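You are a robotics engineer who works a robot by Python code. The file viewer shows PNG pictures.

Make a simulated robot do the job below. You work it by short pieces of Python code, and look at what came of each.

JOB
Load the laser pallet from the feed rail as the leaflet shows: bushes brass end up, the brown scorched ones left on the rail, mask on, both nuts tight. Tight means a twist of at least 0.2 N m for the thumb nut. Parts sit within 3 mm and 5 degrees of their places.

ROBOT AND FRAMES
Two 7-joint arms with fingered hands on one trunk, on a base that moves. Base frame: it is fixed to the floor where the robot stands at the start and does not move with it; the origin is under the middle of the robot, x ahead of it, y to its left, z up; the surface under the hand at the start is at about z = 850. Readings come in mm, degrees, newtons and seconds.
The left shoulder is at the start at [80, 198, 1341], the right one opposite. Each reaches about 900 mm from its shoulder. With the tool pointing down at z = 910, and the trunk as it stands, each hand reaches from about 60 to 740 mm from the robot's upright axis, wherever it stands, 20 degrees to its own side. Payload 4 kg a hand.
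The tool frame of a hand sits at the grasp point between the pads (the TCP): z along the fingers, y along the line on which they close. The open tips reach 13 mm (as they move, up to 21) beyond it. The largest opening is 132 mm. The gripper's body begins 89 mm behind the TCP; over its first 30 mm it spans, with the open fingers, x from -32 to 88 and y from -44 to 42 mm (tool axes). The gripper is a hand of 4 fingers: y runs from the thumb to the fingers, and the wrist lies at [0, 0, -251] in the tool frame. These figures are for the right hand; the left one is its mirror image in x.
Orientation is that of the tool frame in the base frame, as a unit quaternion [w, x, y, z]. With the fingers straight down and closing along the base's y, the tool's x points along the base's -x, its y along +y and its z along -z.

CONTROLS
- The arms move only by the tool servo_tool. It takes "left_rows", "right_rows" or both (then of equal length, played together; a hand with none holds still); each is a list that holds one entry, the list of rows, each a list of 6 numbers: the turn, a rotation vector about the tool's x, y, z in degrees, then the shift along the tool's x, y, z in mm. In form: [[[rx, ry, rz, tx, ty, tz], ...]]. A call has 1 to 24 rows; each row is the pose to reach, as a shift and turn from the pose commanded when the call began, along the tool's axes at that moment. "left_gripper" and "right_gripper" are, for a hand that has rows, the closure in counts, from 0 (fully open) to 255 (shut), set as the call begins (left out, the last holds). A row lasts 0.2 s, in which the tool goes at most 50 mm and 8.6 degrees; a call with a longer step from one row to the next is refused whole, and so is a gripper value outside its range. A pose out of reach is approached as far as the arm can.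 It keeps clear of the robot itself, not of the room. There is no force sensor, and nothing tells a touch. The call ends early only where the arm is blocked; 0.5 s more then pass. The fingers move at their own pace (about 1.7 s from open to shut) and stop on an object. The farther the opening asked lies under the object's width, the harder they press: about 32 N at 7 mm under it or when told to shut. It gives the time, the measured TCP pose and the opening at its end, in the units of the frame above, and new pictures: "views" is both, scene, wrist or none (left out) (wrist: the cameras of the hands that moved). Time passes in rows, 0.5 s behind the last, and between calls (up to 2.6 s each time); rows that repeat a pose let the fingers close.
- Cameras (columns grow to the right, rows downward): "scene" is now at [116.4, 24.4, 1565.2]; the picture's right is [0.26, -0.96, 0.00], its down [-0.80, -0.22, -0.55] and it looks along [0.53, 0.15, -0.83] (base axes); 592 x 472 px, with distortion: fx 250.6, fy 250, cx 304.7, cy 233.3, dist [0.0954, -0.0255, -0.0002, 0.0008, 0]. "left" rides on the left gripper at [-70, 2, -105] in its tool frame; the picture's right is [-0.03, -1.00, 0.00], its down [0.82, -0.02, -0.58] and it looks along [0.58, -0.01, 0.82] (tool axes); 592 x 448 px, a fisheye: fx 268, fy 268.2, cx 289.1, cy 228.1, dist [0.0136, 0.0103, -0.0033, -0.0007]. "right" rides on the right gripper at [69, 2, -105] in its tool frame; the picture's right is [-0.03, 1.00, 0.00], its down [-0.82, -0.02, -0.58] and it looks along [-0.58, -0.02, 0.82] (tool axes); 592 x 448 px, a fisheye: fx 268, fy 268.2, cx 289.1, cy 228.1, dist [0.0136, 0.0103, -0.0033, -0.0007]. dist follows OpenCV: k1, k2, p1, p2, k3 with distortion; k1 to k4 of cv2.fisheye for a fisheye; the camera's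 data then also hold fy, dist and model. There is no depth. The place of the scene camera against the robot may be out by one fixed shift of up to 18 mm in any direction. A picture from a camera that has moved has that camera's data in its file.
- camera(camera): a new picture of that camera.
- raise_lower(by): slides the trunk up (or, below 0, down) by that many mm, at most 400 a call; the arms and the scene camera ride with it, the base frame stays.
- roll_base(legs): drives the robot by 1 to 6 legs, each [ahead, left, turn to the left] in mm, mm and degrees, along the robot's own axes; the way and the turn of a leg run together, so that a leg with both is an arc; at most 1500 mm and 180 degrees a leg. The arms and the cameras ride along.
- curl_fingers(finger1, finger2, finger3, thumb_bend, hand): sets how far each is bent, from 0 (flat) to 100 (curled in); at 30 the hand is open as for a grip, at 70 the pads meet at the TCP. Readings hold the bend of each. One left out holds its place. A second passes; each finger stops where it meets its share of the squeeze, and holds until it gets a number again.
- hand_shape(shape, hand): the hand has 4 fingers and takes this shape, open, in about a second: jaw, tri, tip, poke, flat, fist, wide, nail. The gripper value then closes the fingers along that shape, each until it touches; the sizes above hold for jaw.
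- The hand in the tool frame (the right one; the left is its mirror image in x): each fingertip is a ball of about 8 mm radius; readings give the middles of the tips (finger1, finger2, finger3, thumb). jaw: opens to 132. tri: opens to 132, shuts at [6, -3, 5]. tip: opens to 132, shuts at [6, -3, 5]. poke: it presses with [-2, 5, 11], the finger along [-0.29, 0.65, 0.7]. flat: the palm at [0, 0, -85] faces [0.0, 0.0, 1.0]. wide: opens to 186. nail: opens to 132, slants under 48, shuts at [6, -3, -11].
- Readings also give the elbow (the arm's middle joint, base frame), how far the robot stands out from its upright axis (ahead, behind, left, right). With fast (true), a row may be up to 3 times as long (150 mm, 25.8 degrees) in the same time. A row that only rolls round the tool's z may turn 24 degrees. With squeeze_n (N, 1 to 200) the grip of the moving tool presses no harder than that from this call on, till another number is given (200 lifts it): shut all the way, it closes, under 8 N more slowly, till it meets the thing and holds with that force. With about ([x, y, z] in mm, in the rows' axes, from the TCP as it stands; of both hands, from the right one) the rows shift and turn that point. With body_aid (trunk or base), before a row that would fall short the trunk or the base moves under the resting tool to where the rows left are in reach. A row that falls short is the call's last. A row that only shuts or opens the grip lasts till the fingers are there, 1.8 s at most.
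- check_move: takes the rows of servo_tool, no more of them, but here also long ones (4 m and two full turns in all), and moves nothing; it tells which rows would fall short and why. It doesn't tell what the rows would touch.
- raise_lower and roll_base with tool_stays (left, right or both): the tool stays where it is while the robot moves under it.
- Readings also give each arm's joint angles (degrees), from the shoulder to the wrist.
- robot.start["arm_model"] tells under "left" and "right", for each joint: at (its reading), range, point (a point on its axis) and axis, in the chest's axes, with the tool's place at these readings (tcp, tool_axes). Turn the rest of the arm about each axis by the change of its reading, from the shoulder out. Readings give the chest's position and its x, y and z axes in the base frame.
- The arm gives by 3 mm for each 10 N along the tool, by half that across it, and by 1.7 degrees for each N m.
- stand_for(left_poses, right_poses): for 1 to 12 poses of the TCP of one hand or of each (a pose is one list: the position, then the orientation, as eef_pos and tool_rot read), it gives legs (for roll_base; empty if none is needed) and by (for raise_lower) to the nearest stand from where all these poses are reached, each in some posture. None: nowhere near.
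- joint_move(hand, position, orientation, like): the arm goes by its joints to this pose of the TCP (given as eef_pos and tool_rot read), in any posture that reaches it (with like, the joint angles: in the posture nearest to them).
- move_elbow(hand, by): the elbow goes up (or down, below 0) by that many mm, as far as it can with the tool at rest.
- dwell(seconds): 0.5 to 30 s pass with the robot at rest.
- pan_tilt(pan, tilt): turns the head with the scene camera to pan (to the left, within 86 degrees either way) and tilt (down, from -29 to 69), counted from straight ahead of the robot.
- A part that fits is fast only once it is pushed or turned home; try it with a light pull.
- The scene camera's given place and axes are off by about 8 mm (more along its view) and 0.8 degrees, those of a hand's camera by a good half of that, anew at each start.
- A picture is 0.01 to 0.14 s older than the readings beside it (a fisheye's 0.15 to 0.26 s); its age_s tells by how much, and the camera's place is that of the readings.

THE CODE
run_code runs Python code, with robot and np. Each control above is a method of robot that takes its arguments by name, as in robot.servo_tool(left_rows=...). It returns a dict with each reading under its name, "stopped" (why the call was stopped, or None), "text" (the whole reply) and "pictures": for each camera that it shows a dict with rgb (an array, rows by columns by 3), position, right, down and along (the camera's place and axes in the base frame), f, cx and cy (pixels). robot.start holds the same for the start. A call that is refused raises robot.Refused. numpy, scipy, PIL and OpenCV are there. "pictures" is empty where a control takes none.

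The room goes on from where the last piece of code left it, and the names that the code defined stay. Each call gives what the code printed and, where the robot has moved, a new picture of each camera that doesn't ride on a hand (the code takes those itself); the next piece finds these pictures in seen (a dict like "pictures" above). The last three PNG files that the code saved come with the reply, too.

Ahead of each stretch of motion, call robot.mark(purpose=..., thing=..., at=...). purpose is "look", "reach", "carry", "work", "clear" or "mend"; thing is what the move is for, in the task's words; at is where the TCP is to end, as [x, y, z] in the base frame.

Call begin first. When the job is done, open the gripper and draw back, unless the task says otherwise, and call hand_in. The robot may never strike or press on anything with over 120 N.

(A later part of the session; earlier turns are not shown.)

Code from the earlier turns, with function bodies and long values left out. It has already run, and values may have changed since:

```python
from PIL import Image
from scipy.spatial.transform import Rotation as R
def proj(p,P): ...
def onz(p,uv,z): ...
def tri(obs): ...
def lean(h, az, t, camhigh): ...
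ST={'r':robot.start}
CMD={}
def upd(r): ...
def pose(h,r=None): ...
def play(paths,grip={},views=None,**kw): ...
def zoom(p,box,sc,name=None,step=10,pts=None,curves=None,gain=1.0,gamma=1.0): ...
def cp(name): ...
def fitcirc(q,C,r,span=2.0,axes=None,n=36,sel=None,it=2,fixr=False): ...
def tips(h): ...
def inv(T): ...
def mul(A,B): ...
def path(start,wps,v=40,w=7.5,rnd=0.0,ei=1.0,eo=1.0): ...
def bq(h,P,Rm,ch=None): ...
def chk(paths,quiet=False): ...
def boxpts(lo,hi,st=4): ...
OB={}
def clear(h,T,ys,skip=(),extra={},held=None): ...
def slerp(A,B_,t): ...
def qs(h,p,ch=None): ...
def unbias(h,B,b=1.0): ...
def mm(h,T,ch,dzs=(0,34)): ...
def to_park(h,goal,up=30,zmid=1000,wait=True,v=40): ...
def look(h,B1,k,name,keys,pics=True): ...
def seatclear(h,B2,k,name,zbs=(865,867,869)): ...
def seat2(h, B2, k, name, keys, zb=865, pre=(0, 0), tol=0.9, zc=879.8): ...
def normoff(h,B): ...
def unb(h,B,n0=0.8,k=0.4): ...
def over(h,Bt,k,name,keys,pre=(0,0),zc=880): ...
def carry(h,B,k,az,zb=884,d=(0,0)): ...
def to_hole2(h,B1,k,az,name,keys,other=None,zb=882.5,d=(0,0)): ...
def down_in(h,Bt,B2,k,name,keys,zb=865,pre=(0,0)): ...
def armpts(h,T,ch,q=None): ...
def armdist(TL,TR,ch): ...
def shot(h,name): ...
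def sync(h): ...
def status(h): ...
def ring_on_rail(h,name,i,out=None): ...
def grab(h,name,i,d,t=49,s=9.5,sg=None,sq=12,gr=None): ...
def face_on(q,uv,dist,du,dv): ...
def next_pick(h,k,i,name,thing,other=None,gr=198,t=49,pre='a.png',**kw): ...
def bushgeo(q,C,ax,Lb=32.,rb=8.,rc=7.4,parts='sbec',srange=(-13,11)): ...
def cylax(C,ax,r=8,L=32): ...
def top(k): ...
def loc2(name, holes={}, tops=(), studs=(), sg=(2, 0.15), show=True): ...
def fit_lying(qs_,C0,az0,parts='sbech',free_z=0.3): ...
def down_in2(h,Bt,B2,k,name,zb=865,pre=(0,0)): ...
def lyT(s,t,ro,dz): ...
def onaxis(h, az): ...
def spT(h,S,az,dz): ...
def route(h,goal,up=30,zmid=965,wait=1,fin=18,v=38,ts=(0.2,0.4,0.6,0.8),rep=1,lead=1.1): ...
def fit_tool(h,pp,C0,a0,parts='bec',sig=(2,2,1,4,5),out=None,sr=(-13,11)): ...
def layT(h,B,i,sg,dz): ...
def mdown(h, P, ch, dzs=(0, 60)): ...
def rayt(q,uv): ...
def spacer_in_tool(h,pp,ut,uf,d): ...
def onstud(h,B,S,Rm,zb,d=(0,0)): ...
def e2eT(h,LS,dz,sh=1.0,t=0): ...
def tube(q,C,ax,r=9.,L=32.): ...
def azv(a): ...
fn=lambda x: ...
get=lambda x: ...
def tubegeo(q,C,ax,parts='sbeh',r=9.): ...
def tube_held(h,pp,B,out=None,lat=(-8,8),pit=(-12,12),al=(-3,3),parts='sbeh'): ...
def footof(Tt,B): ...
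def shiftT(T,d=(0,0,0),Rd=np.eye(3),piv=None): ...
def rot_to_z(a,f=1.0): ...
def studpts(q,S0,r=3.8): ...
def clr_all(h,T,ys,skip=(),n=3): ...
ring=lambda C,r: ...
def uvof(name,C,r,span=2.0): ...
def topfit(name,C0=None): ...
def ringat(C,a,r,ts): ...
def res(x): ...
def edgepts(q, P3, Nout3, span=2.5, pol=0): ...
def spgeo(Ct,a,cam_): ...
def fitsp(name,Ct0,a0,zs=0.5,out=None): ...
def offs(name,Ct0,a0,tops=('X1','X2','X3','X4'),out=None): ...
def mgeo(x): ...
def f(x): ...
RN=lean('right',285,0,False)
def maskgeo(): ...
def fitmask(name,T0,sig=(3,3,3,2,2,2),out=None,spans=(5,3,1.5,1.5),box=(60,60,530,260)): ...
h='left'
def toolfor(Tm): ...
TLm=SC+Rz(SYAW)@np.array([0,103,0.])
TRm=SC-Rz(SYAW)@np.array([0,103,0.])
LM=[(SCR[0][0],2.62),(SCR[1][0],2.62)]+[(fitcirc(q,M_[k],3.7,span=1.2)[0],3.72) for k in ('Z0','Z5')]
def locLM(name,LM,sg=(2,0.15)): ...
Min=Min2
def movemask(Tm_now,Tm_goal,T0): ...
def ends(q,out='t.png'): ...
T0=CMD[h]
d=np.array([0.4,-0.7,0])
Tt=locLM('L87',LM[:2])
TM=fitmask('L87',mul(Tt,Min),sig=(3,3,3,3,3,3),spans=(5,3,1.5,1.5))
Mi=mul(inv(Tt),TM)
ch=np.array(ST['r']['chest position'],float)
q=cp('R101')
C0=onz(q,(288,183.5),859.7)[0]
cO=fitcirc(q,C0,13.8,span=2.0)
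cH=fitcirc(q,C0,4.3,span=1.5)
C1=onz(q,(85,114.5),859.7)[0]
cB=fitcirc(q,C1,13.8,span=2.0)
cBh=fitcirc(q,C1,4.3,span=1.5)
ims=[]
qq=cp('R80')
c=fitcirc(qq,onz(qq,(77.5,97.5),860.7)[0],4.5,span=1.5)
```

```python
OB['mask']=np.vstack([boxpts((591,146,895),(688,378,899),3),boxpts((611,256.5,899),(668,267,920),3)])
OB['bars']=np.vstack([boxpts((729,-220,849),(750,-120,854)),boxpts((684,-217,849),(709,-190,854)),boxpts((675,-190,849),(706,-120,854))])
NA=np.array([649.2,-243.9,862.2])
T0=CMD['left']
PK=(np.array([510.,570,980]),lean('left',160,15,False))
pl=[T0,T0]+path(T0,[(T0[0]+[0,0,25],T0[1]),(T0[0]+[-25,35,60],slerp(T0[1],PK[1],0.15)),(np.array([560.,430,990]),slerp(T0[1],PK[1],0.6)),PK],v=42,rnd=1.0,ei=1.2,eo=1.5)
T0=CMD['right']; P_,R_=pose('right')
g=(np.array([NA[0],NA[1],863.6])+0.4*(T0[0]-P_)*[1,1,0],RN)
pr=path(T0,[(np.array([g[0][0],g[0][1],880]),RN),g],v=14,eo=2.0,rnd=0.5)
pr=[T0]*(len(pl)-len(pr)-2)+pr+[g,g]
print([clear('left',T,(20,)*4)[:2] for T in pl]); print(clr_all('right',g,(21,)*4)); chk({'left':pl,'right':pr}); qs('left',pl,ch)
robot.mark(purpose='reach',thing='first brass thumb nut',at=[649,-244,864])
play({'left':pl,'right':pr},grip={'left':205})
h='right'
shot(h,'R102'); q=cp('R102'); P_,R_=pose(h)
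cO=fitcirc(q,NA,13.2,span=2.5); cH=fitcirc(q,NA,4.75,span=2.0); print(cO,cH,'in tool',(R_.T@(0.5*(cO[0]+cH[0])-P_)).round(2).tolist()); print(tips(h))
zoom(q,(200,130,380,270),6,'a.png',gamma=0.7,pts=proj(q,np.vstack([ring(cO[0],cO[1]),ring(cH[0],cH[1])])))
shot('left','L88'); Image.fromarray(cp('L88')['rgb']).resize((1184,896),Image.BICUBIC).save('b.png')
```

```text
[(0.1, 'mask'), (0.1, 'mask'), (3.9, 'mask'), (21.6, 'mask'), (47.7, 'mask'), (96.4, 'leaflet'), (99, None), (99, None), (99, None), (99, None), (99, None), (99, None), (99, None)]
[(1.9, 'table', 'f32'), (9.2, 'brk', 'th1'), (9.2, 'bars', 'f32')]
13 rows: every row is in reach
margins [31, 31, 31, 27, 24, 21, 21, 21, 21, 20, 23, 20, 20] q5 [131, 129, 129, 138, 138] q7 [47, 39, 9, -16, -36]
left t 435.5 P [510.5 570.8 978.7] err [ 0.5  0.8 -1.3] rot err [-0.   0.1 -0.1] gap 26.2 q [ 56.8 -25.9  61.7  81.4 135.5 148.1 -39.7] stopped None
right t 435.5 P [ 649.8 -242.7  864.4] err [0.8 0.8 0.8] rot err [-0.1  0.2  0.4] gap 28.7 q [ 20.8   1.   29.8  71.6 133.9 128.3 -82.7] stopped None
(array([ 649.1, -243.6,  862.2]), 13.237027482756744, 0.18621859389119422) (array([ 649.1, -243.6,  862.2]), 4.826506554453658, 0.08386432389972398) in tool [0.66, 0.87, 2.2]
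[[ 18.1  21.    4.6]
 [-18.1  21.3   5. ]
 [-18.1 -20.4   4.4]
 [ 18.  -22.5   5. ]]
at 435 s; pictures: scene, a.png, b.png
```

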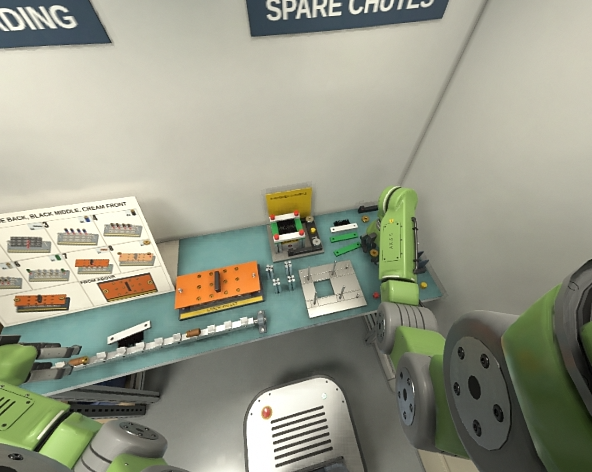

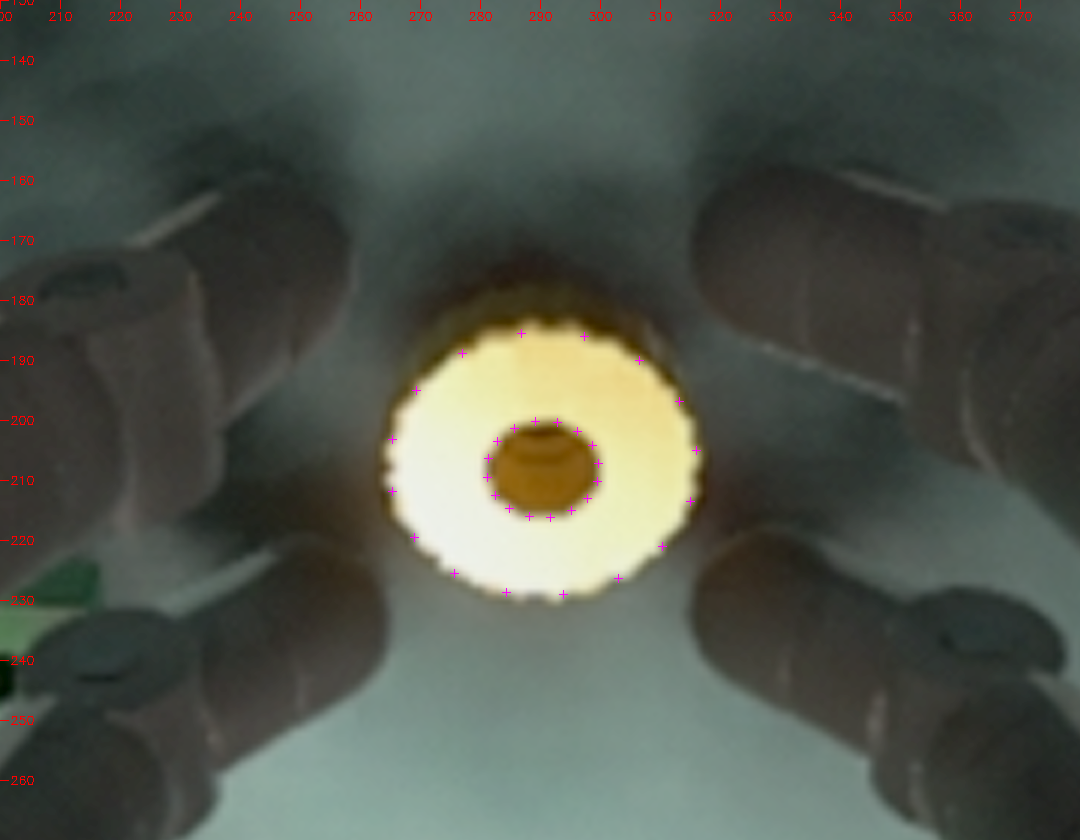

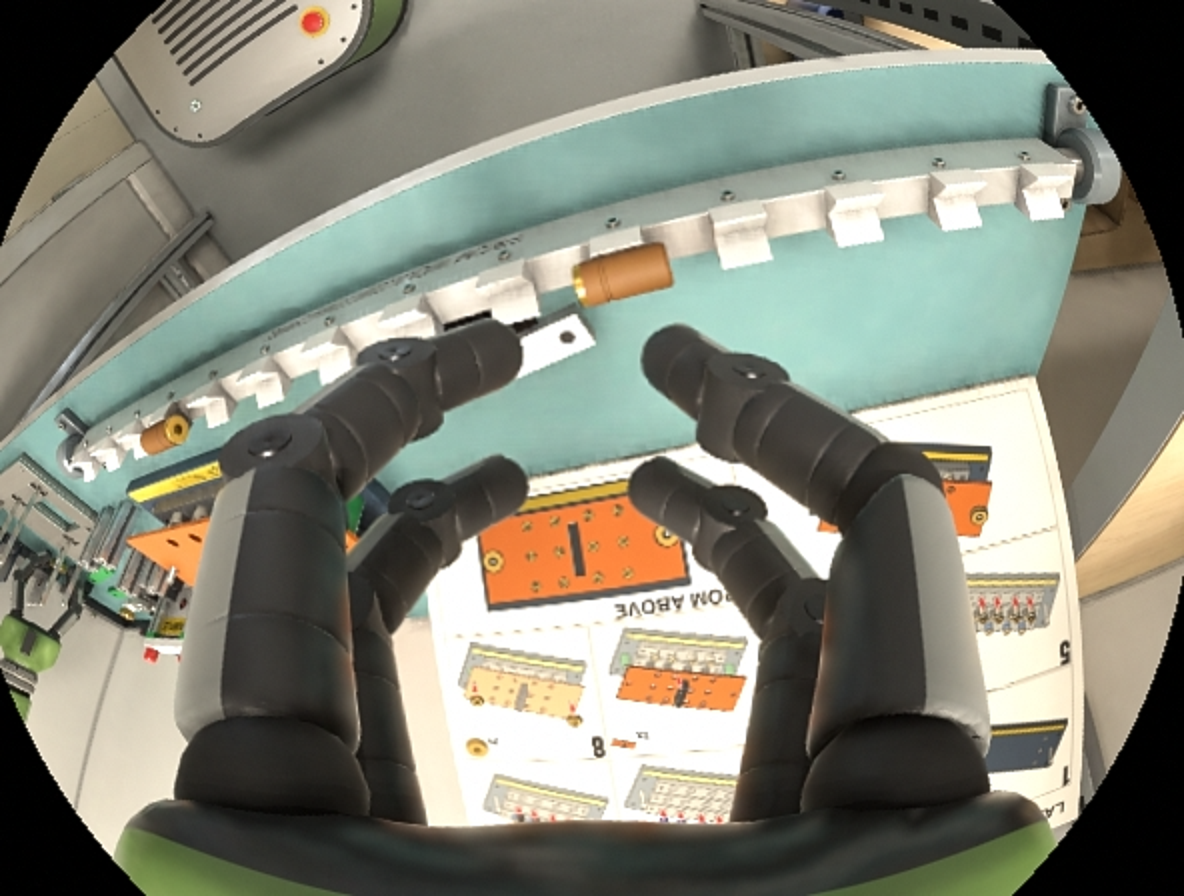

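```python
T0=CMD[h]
g=shiftT(T0,T0[1]@np.array([0.4,0.6,1.5]))
play({h:[g]})
play({h:[g]},grip={h:255},squeeze_n=20); print(tips(h),ST['r']['right_bend'])
def nutlook(name,C0,out='a.png',box=(200,130,380,270),pr=True):
    shot('right',name); q=cp(name); P_,R_=pose('right')
    cO=fitcirc(q,C0,13.2,span=2.5); cH=fitcirc(q,cO[0],4.75,span=1.5)
    if pr: print(name,'outer',cO[0].round(2).tolist(),round(cO[1],2),round(cO[2],2),'bore',cH[0].round(2).tolist(),round(cH[1],2),'in tool',(R_.T@(cH[0]-P_)).round(2).tolist(),'px',proj(q,cH[0][None])[0].round(2).tolist())
    if out: zoom(q,box,6,out,gamma=0.7,pts=proj(q,np.vstack([ring(cO[0],cO[1]),ring(cH[0],cH[1])])))
    return q,cO,cH
nutlook('R103',NA);
```

```text
right t 436.2 P [ 648.5 -243.4  864.7] err [-0.1  0.7  2.6] rot err [ 0.  -0.2  0.4] gap 28.2 q [ 21.    1.9  27.4  73.4 134.1 128.5 -83. ] stopped None
right t 437.5 P [ 648.8 -243.6  864.4] err [0.2 0.5 2.3] rot err [-0.2 -0.   0.3] gap 4.5 q [ 20.9   2.   27.4  73.3 133.9 128.5 -83. ] stopped None
[[ 17.8  10.1   4.7]
 [-18.1  10.6   4.5]
 [-18.1 -10.2   4.8]
 [ 18.   -9.4   5.6]] [69.0, 69.0, 69.0, 69.0]
R103 outer [648.48, -243.34, 862.2] 13.26 0.1 bore [648.48, -243.43, 862.2] 4.81 in tool [-0.25, 0.26, 2.2] px [289.52, 209.77]
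at 437 s; pictures: scene, a.png
```

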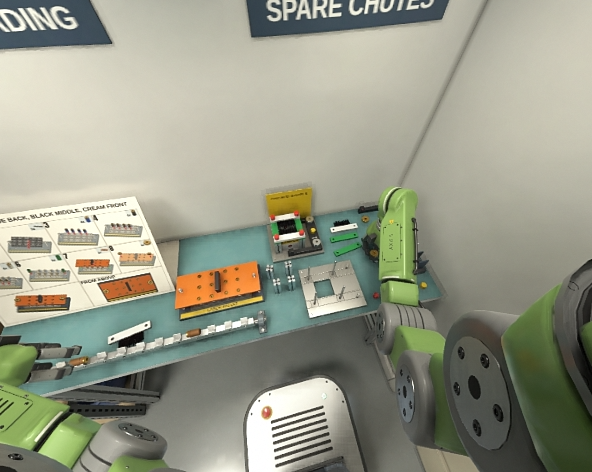

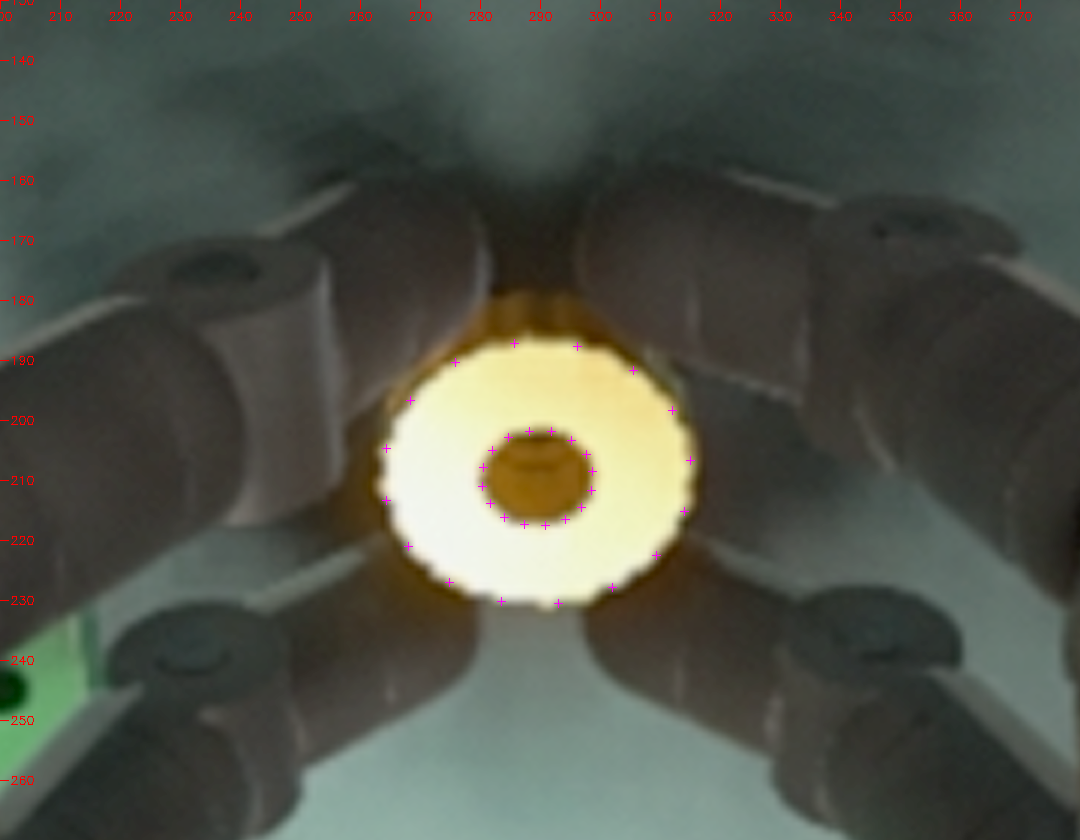

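```python
ims=[]
for n,box in (('R94',(315,80,425,190)),('R99',(340,78,450,188))):
    zoom(cp(n),box,7,'t.png',gamma=0.7); ims.append(np.array(Image.open('t.png')))
Image.fromarray(np.hstack(ims)).save('a.png')
ims=[]
for n,box in (('L85',(0,110,110,230)),('L87',(0,130,110,250))):
    zoom(cp(n),box,7,'t.png',gamma=0.8); ims.append(np.array(Image.open('t.png')))
Image.fromarray(np.hstack(ims)).save('t.png')
for nm,o in (('E1',[('R94',(347,107.5)),('R99',(369.5,108.7)),('L85',(71,204.5)),('L87',(56.5,228))]),('E2',[('R94',(393.5,163.5)),('R99',(425,181.5)),('L85',(33,144.5))])):
    print(nm,tri([(cp(n),u) for n,u in o]))
```

```text
E1 (array([647.1, 108.4, 910.2]), [array([-1.8, -0.2]), array([ 1.2, -0.3]), array([1.2, 0.3]), array([-2. , -0.8])])
E2 (array([596.9,  95.9, 911.5]), [array([-0.8,  0.2]), array([ 0.6, -0.5]), array([-0.3, -0.2])])
at 437 s; pictures: a.png, t.png
```

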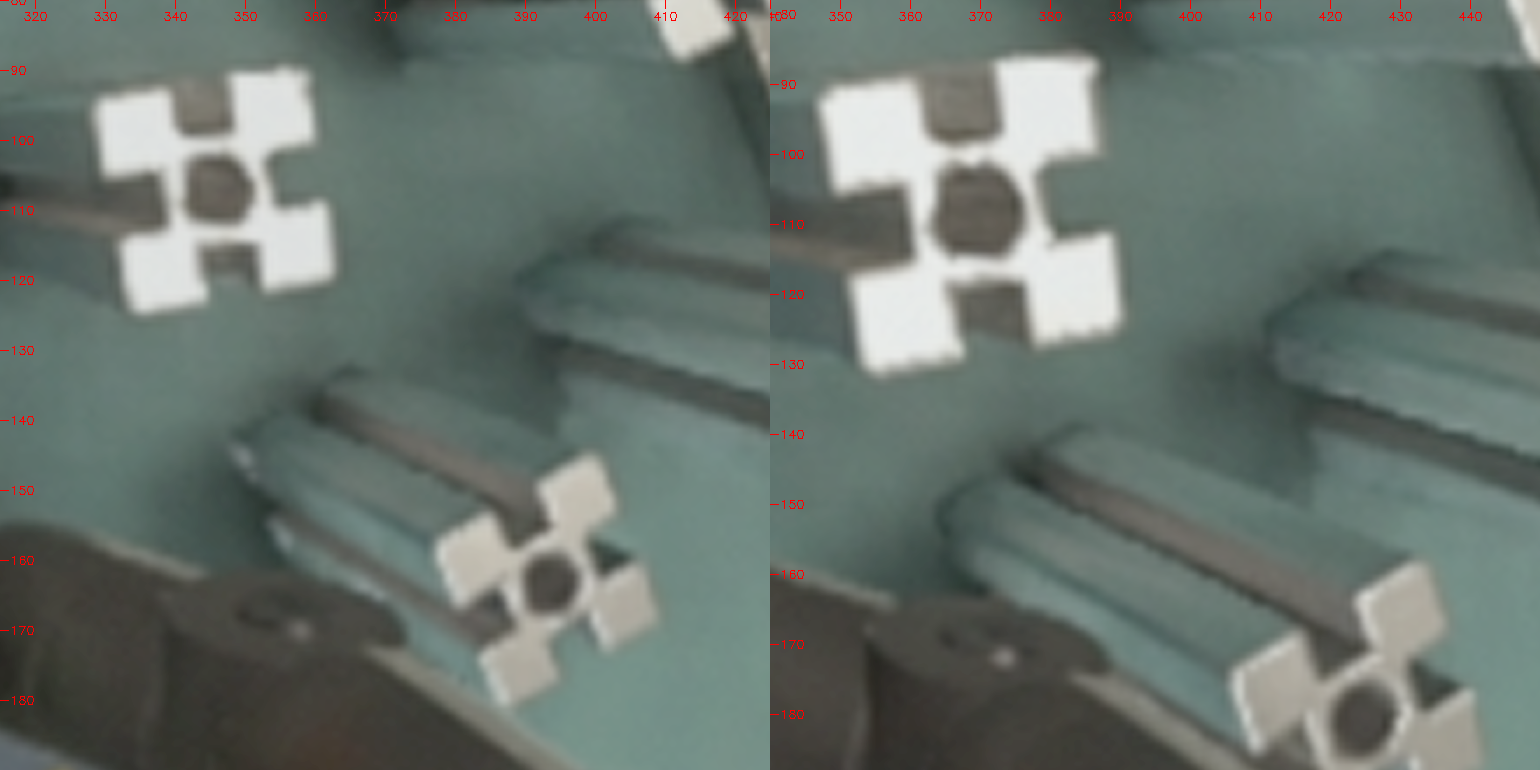

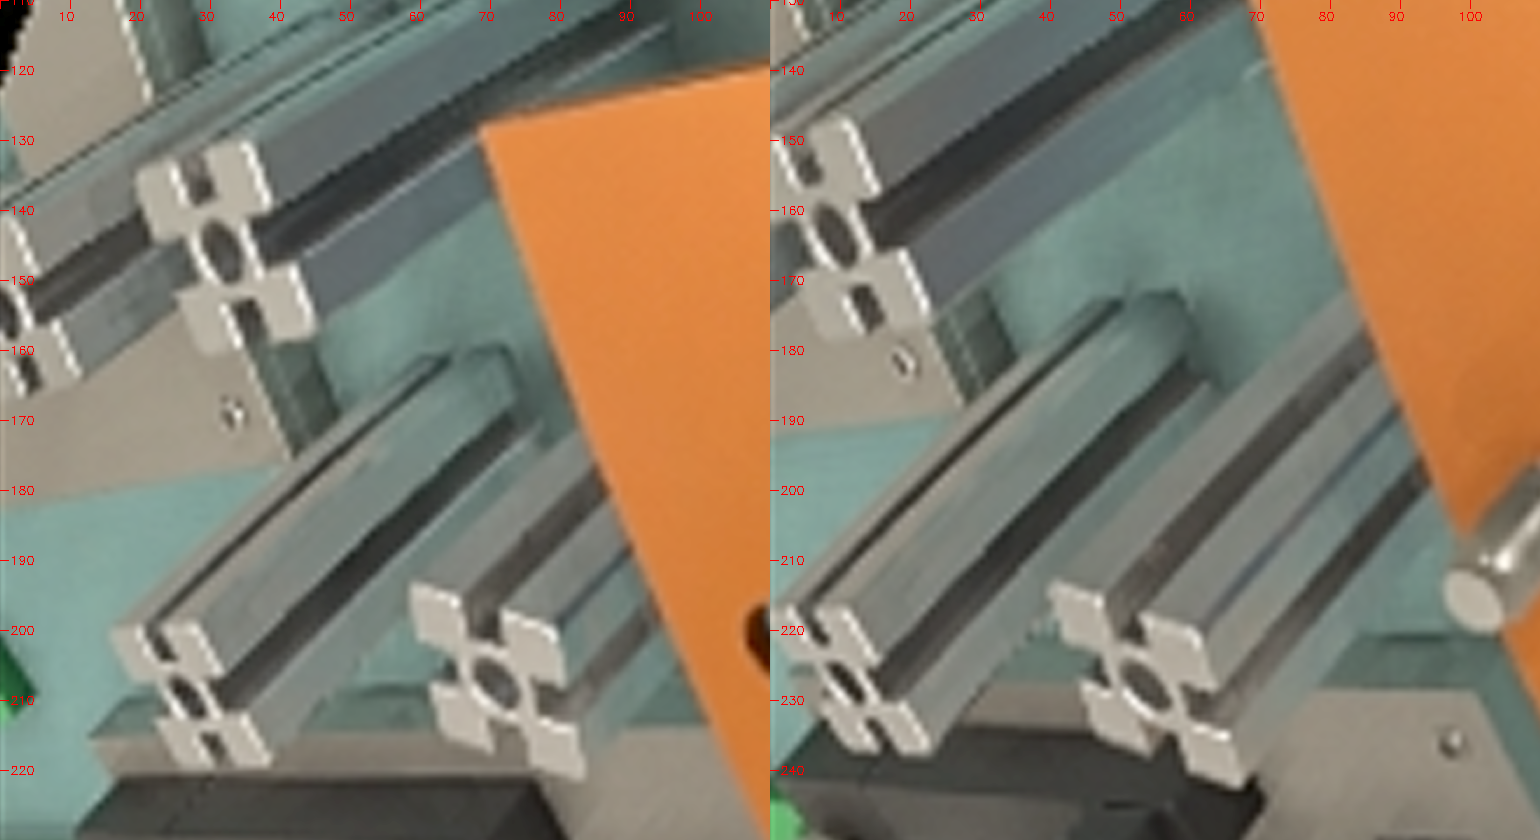

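```python
E1,_=tri([(cp('R94'),(346,107)),(cp('R99'),(369.5,108)),(cp('L85'),(71,207.2)),(cp('L87'),(53.7,227.5))]); print(E1,_)
q=cp('R94'); cor=[onz(q,u,E1[2])[0] for u in ((328.5,94),(359,89.5),(362.5,119.5),(333.5,125))]; print(np.round(cor,1),[np.linalg.norm((c-TRm)[:2]).round(1) for c in cor])
cor2=[onz(q,u,E1[2])[0] for u in ((377,159),(399.5,144.5),(409,167.5),(387,181))]; print(np.round(cor2,1),[np.linalg.norm((c-TRm)[:2]).round(1) for c in cor2])
def prism(cor,z0,z1):
    cor=np.array(cor); pts=[]
    for u in np.linspace(0,1,8):
        for v in np.linspace(0,1,8):
            p_=(1-u)*((1-v)*cor[0]+v*cor[1])+u*((1-v)*cor[3]+v*cor[2])
            for z in ((z1,) if 0<u<1 and 0<v<1 else np.arange(z1,z0,-4)): pts.append([p_[0],p_[1],z])
    return np.array(pts)
OB['extr']=np.vstack([prism(cor,849,E1[2]),prism(cor2,849,E1[2]),boxpts((592,40,849),(675,70,912))])
ch=np.array(ST['r']['chest position'],float); print(ch)
for nm,S in (('tR',TRm),('tL',TLm)):
    for ys in (10,17):
        print(nm,ys,[(az,)+clear(h,(np.array([S[0],S[1],913.5]),lean(h,az,0,False)),(ys,)*4,skip=('tR','tL','mask','sp1','sp2'))[:2] for az in range(0,360,20)])
    print([(az,bq(h,np.array([S[0],S[1],915]),lean(h,az,0,False),ch).round(0).tolist()) for az in (0,270,180)])
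print(robot.start['arm_model']['right'])
```

```text
[647.3 108.5 911.4] [array([-0.6,  0.1]), array([1.8, 0. ]), array([ 0.5, -1.1]), array([0.2, 1.2])]
[[659.7 114.  911.4]
 [653.   95.  911.4]
 [634.8 102.2 911.4]
 [641.1 120.9 911.4]] [49.5, 65.3, 56.6, 37.9]
[[605.9 105.  911.4]
 [606.8  85.5 911.4]
 [587.7  85.2 911.4]
 [587.5 104.9 911.4]] [62.7, 79.7, 89.3, 74.1]
[ 176.2  112.7 1380.5]
tR 10 [(0, 9.1, 'extr'), (20, 7.0, 'extr'), (40, 3.8, 'extr'), (60, 6.2, 'extr'), (80, 10.7, 'extr'), (100, 12.5, 'extr'), (120, 8.1, 'extr'), (140, 4.2, 'extr'), (160, 4.4, 'extr'), (180, 9.1, 'extr'), (200, 7.0, 'extr'), (220, 3.8, 'extr'), (240, 6.2, 'extr'), (260, 10.7, 'extr'), (280, 12.5, 'extr'), (300, 8.1, 'extr'), (320, 4.2, 'extr'), (340, 4.4, 'extr')]
tR 17 [(0, 5.7, 'extr'), (20, 4.9, 'extr'), (40, 0.3, 'extr'), (60, 5.1, 'extr'), (80, 11.8, 'extr'), (100, 15.5, 'extr'), (120, 8.0, 'extr'), (140, 1.5, 'extr'), (160, 1.8, 'extr'), (180, 5.7, 'extr'), (200, 4.9, 'extr'), (220, 0.3, 'extr'), (240, 5.1, 'extr'), (260, 11.8, 'extr'), (280, 15.5, 'extr'), (300, 8.0, 'extr'), (320, 1.5, 'extr'), (340, 1.8, 'extr')]
[(0, [-32.0, -0.0, 50.0, 53.0, 133.0, 130.0, -104.0]), (270, [-32.0, -0.0, 50.0, 53.0, 133.0, 130.0, -14.0]), (180, [-32.0, -0.0, 50.0, 53.0, 133.0, 130.0, 76.0])]
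tL 10 [(0, 8.2, 'leaflet'), (20, 10.6, 'leaflet'), (40, 10.6, 'leaflet'), (60, 17.3, 'Y4'), (80, 18.8, 'Y4'), (100, 18.8, 'Y4'), (120, 17.2, 'Y4'), (140, 18.2, 'Y4'), (160, 21.1, 'Y4'), (180, 24.8, 'stripX'), (200, 21.1, 'Y4'), (220, 18.2, 'Y4'), (240, 17.3, 'Y4'), (260, 18.8, 'Y4'), (280, 18.8, 'Y4'), (300, 17.2, 'Y4'), (320, 18.2, 'Y4'), (340, 21.1, 'Y4')]
tL 17 [(0, 8.2, 'leaflet'), (20, 10.6, 'leaflet'), (40, 10.6, 'leaflet'), (60, 14.9, 'Y4'), (80, 19.1, 'leaflet'), (100, 17.8, 'leaflet'), (120, 14.9, 'Y4'), (140, 14.1, 'Y4'), (160, 16.9, 'Y4'), (180, 21.9, 'Z4'), (200, 16.9, 'Y4'), (220, 14.1, 'Y4'), (240, 14.9, 'Y4'), (260, 19.1, 'leaflet'), (280, 17.8, 'leaflet'), (300, 14.9, 'Y4'), (320, 14.1, 'Y4'), (340, 16.9, 'Y4')]
[(0, [-49.0, 51.0, 6.0, 31.0, 146.0, 107.0, -75.0]), (270, [-49.0, 51.0, 6.0, 31.0, 146.0, 107.0, 15.0]), (180, [-49.0, 51.0, 6.0, 31.0, 146.0, 107.0, 105.0])]
{'at': [-20.22, 50.33, 25.12, 41.29, 110.57, 158.74, 40.79], 'range': [[-107.0, 107.0], [-66.0, 124.0], [-26.0, 95.0], [2.0, 147.0], [-164.0, 164.0], [-164.0, 164.0], [-172.0, 172.0]], 'point': [[77.0, -199.0, 100.1], [77.2, -198.9, 0.1], [198.7, -154.1, -106.8], [359.8, -94.8, -113.7], [456.8, -59.1, -101.7], [630.5, 4.9, -8.0], [630.7, 5.0, -78.0]], 'axis': [[0.0021, 0.001, -1.0], [0.3457, -0.9384, -0.0003], [0.3457, -0.9384, -0.0003], [0.3457, -0.9384, -0.0003], [0.8371, 0.3082, 0.452], [0.6573, 0.5665, -0.497], [0.0034, 0.0016, -1.0]], 'slides': [False, False, False, False, False, False, False], 'tcp': [631.3, 5.3, -259.3], 'tool_axes': [[-1.0, 0.0001, -0.0034], [0.0001, 1.0, 0.0016], [0.0034, 0.0016, -1.0]]}
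at 437 s; pictures: none, as the robot has not moved
```

```python
robot.mark(purpose='carry',thing='first brass thumb nut',at=[638,159,928])
T0=CMD[h]
play({h:[shiftT(T0,(0,0,z)) for z in (3,7,12,14,14,14)]}); print(tips(h))
P_,R_=pose(h)
nutlook('R104',P_+R_@np.array([0,0.2,2.2]));
```

```text
right t 439.3 P [ 647.5 -244.9  873.8] err [-1.1 -0.8 -2.3] rot err [-0.2  0.1  0.3] gap 0.1 q [ 21.1   1.1  29.4  73.8 131.8 131.5 -85.1] stopped None
[[ 18.1   0.    2.5]
 [-17.6   1.    2.8]
 [-17.9  -4.1   3.9]
 [ 19.   -4.8   4.1]]
R104 outer [649.01, -242.07, 871.6] 12.09 0.37 bore [650.38, -242.49, 871.6] 4.88 in tool [-1.57, -3.42, 2.18] px [283.05, 211.66]
at 439 s; pictures: scene, a.png
```

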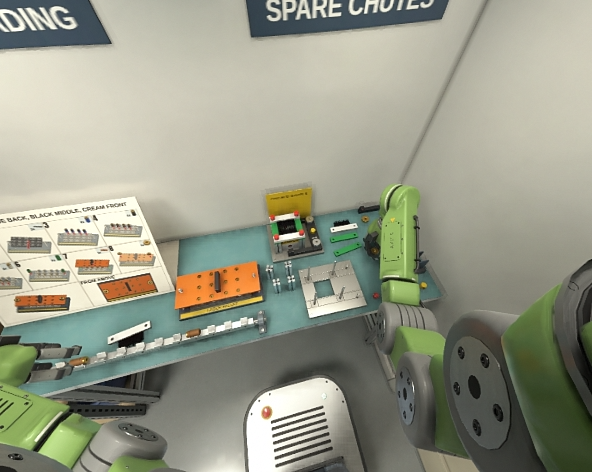

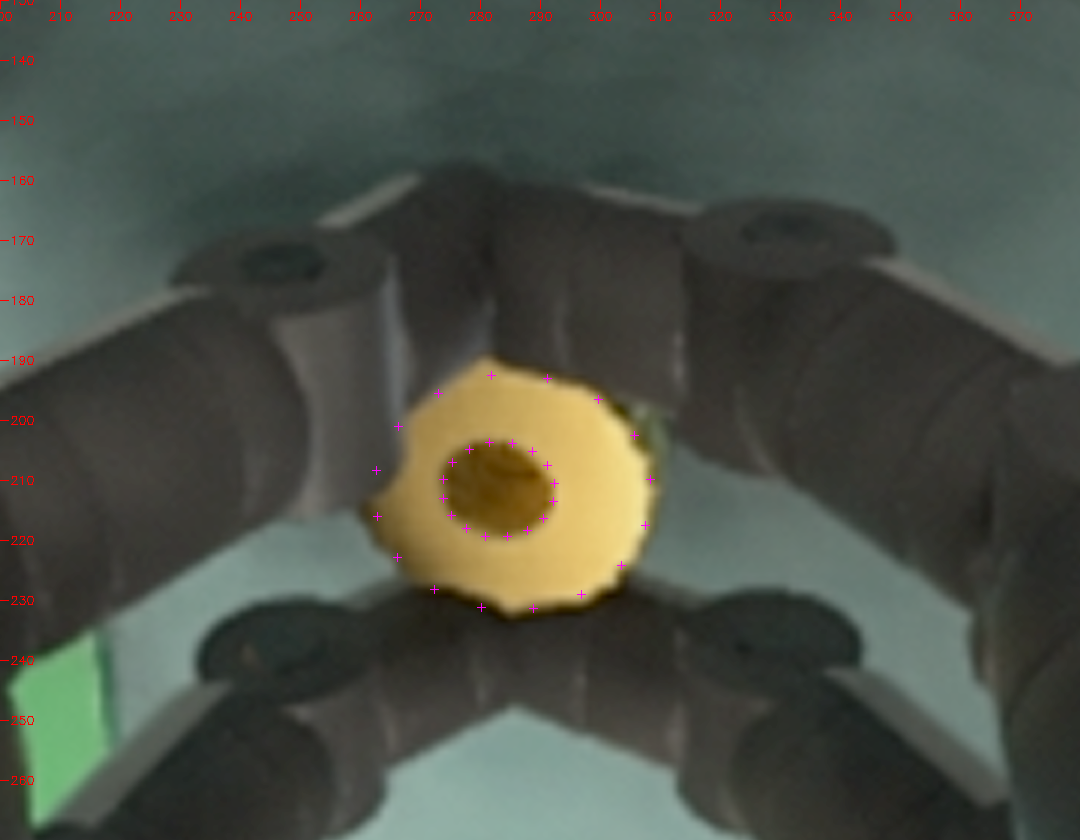

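```python
robot.mark(purpose='mend',thing='first brass thumb nut',at=[649,-244,864])
T0=CMD[h]
p=[shiftT(T0,(0,0,-z)) for z in (4,9,12,12.5)]
play({h:p})
T0=CMD[h]
play({h:[T0]},grip={h:215}); print(tips(h))
nutlook('R105',NA);
```

```text
right t 440.4 P [ 648.7 -243.4  863.1] err [ 0.1  0.7 -0.5] rot err [-0.1  0.1  0.3] gap 0.1 q [ 20.9   2.   27.4  73.1 133.8 128.6 -83. ] stopped None
right t 442.4 P [ 648.5 -244.2  863.8] err [-0.1 -0.1  0.2] rot err [-0.2  0.1  0.3] gap 20.9 q [ 21.1   1.8  27.7  73.3 133.5 128.9 -83.4] stopped None
[[ 17.4  19.7   6. ]
 [-18.4  18.9   6.2]
 [-18.4 -19.2   5.3]
 [ 18.4 -19.8   6.5]]
R105 outer [650.66, -243.75, 862.2] 13.21 0.07 bore [650.59, -243.83, 862.2] 4.82 in tool [0.19, -2.11, 1.6] px [283.74, 209.19]
at 442 s; pictures: scene, a.png
```

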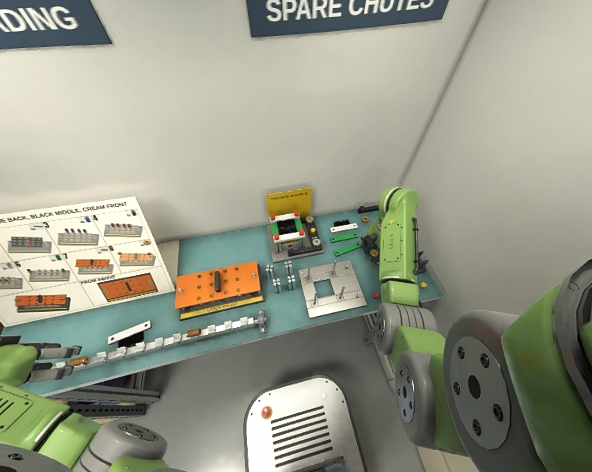

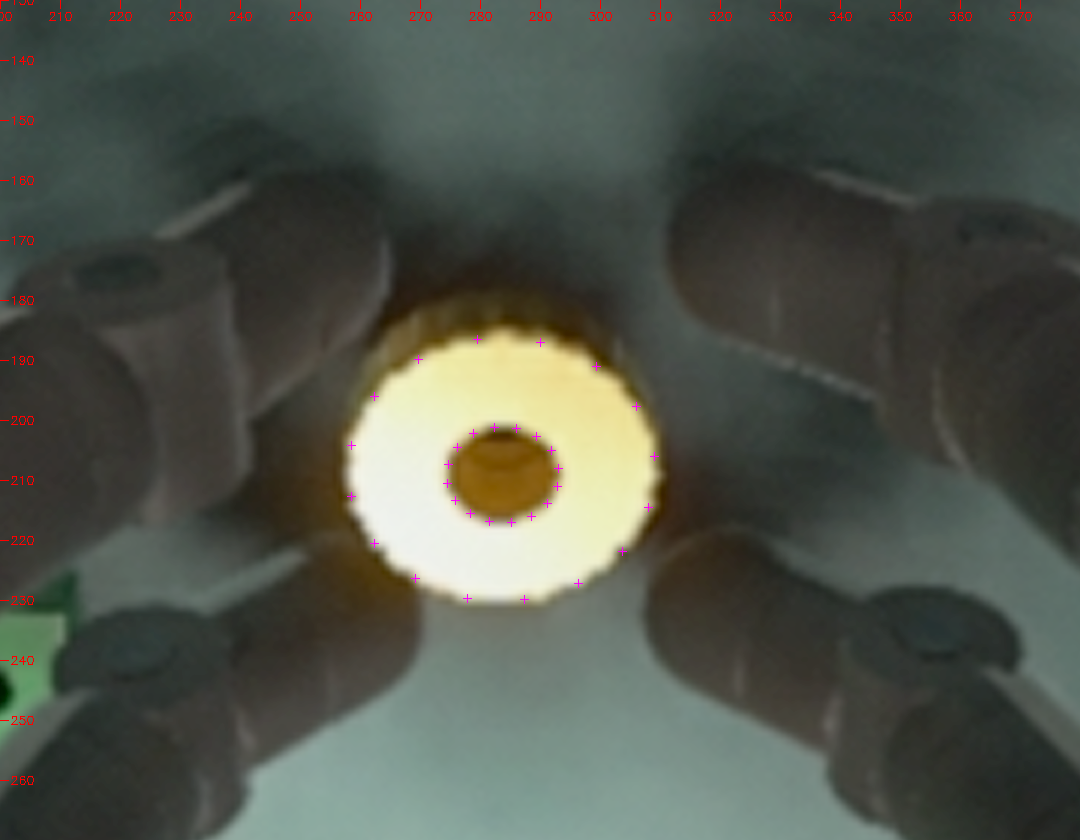

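```python
robot.mark(purpose='carry',thing='first brass thumb nut',at=[638,159,928])
T0=CMD[h]
g=shiftT(T0,T0[1]@np.array([0.2,-1.9,-0.4]))
play({h:[g,g,g]},grip={h:252},squeeze_n=20); print(tips(h))
nutlook('R106',NA+[1.4,0,0],out='a.png')
play({h:[shiftT(g,(0,0,z)) for z in (2,5,8,9,9,9)]}); print(tips(h))
P_,R_=pose(h)
nutlook('R107',P_+R_@np.array([0,0,2.0]),out='b.png');
```

```text
right t 443.7 P [ 650.6 -244.4  864.9] err [ 0.1 -0.6  0.9] rot err [-0.2  0.1  0.3] gap 0.0 q [ 20.9   2.1  27.6  72.9 133.6 128.8 -83.2] stopped None
[[ 18.2   6.1   3.9]
 [-18.4   4.9   4.6]
 [-17.6  -5.6   5. ]
 [ 18.8  -4.1   4.4]]
R106 outer [650.1, -244.2, 862.2] 13.16 0.13 bore [650.19, -244.33, 862.2] 4.86 in tool [-0.18, 0.37, 2.7] px [288.21, 208.86]
right t 445.0 P [ 648.9 -243.2  873.6] err [-1.6  0.6  0.6] rot err [-0.2  0.1  0.3] gap 0.0 q [ 20.9   1.5  29.1  73.4 132.1 131.  -84.6] stopped None
[[ 18.4   1.3   3.3]
 [-18.1   2.5   3.6]
 [-17.7  -4.    4.1]
 [ 20.2  -3.8   3.6]]
R107 outer [649.87, -242.27, 871.6] 12.03 0.22 bore [651.41, -242.47, 871.6] 4.79 in tool [-0.05, -2.62, 1.99] px [284.56, 210.71]
at 445 s; pictures: scene, a.png, b.png
```

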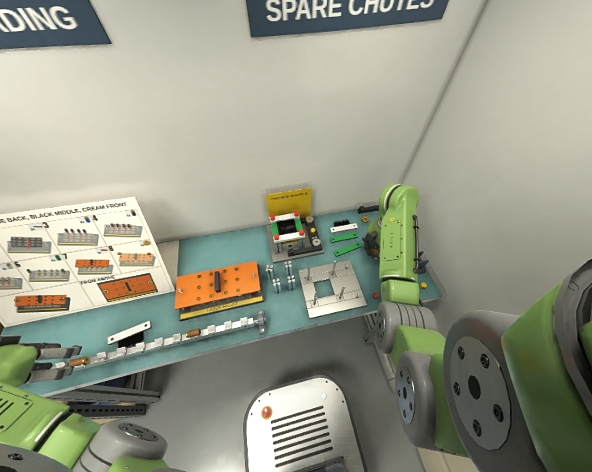

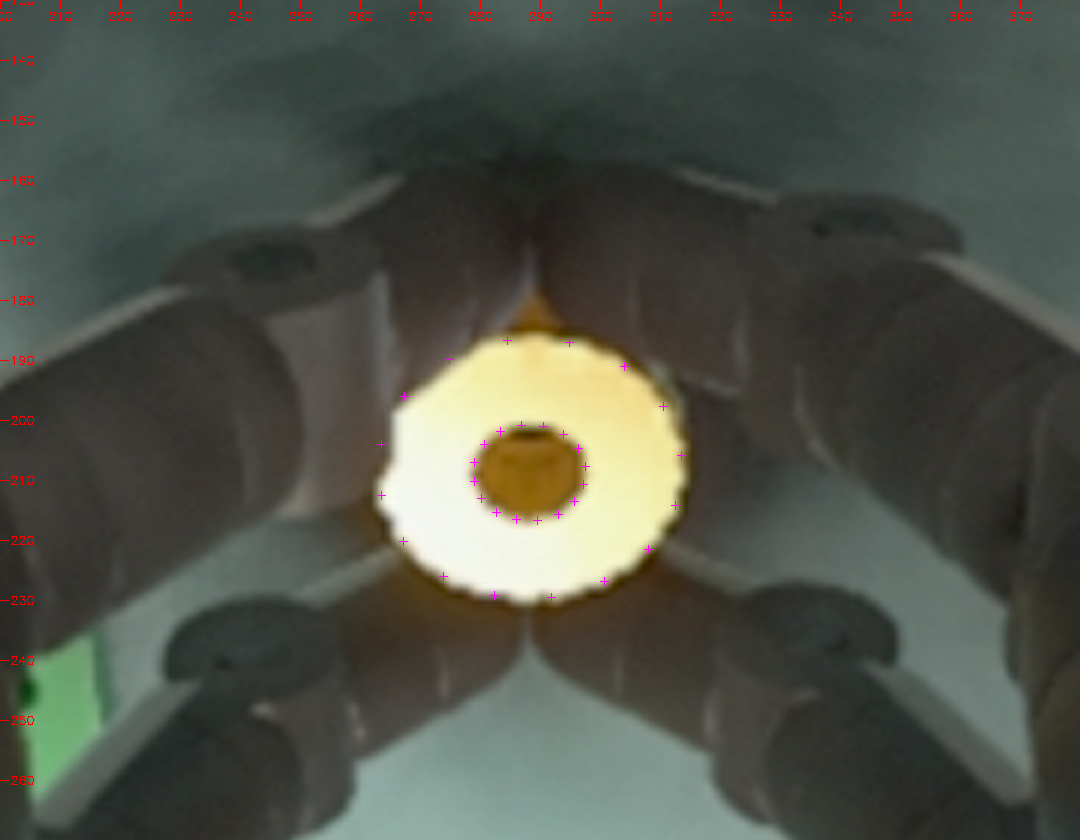

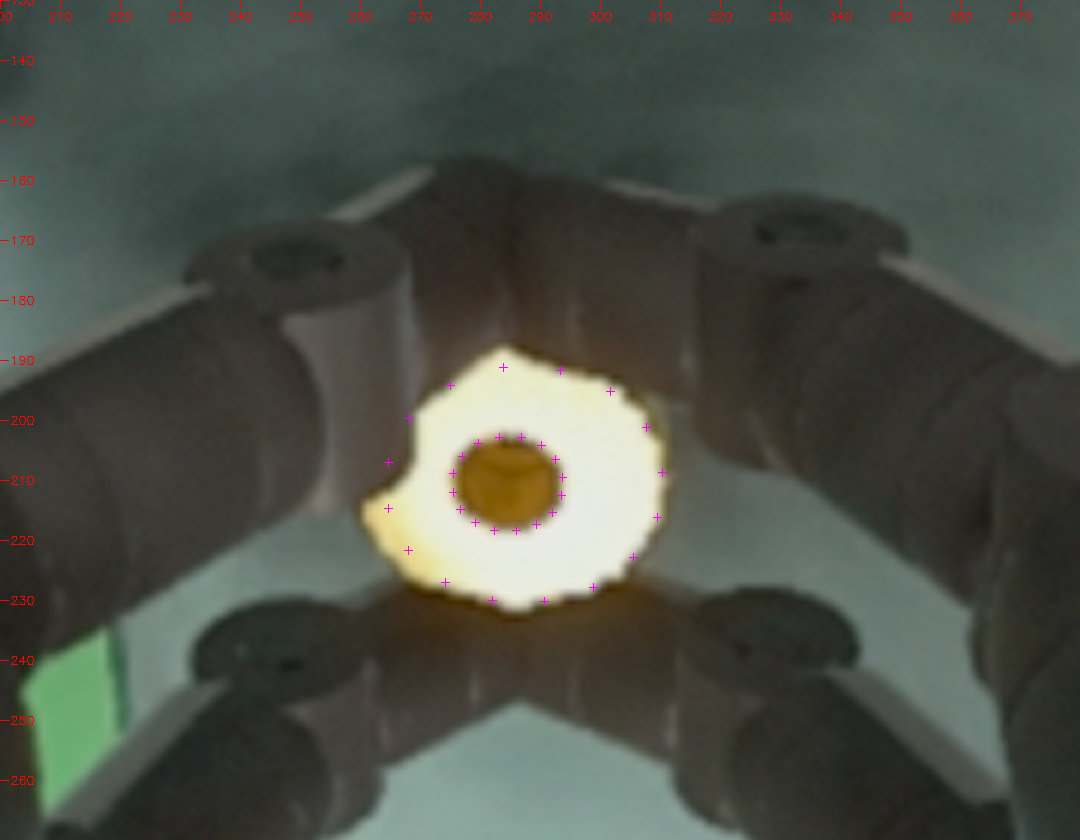

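```python
robot.mark(purpose='mend',thing='first brass thumb nut',at=[650,-244,864])
T0=CMD[h]
play({h:[shiftT(T0,(0,0,-z)) for z in (4,8,9.5)]})
r=robot.curl_fingers(finger1=70,finger2=70,finger3=70,thumb_bend=70,hand=h); upd(r); status(h); print(tips(h),r['right_bend'])
nutlook('R108',NA+[2,0,0],out='a.png');
```

```text
right t 446.1 P [ 651.1 -243.5  864.6] err [0.6 0.3 1.1] rot err [-0.2  0.1  0.3] gap 0.0 q [ 20.9   2.1  27.6  72.9 133.6 128.8 -83.1] stopped None
right t 447.3 P [ 650.9 -243.4  864.3] err [0.4 0.4 0.8] rot err [-0.3  0.1  0.3] gap 2.5 q [ 20.8   2.1  27.7  72.9 133.5 128.9 -83.1] stopped None
[[ 17.9  11.2   5.8]
 [-18.2   9.2   5.1]
 [-18.1 -10.4   5.1]
 [ 19.   -6.1   5.2]] [68.0, 70.0, 69.0, 70.0]
R108 outer [654.24, -242.2, 862.2] 13.05 0.19 bore [654.45, -242.34, 862.2] 4.8 in tool [-0.1, -3.72, 2.09] px [279.7, 209.38]
at 447 s; pictures: scene, a.png
```

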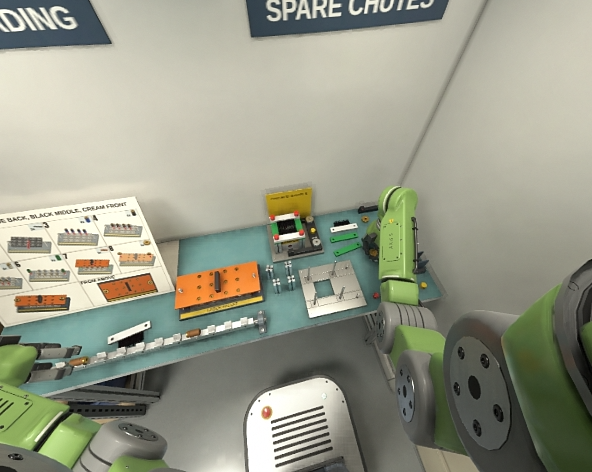

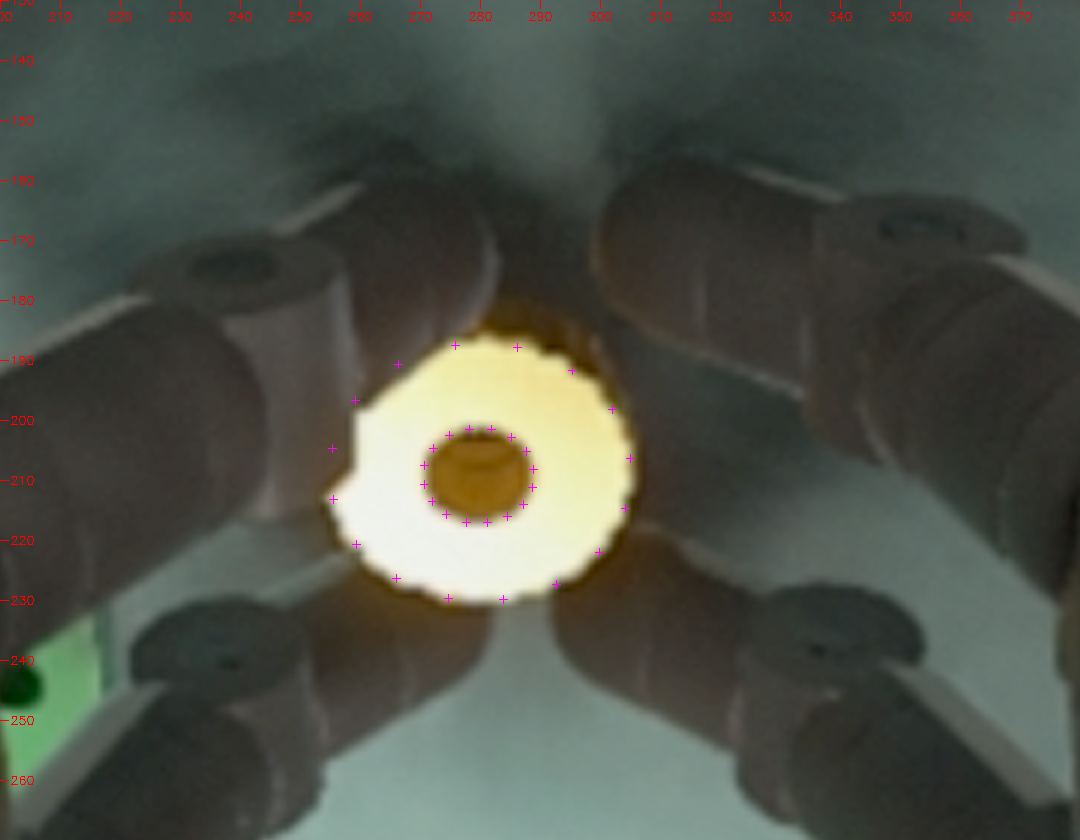

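```python
T0=CMD[h]
g=shiftT(T0,T0[1]@np.array([0,-3.3,-0.3]))
play({h:[T0,shiftT(T0,T0[1]@np.array([0,-1.5,-0.3])),g,g]},grip={h:220}); print(tips(h))
q,cO,cH=nutlook('R109',np.array([654.3,-242.3,862.2]),out='a.png')
```

```text
right t 449.2 P [ 653.7 -242.6  864.1] err [0.1 0.3 0.3] rot err [-0.2  0.1  0.3] gap 18.1 q [ 20.6   2.8  27.4  72.4 133.6 128.7 -82.8] stopped None
[[ 17.7  16.6   5.1]
 [-18.1  17.5   4.6]
 [-18.  -16.8   5.6]
 [ 19.4 -17.2   4.8]]
R109 outer [652.39, -241.52, 862.2] 13.32 0.09 bore [652.43, -241.59, 862.2] 4.8 in tool [-1.31, 0.95, 1.9] px [292.34, 209.81]
at 449 s; pictures: scene, a.png
```

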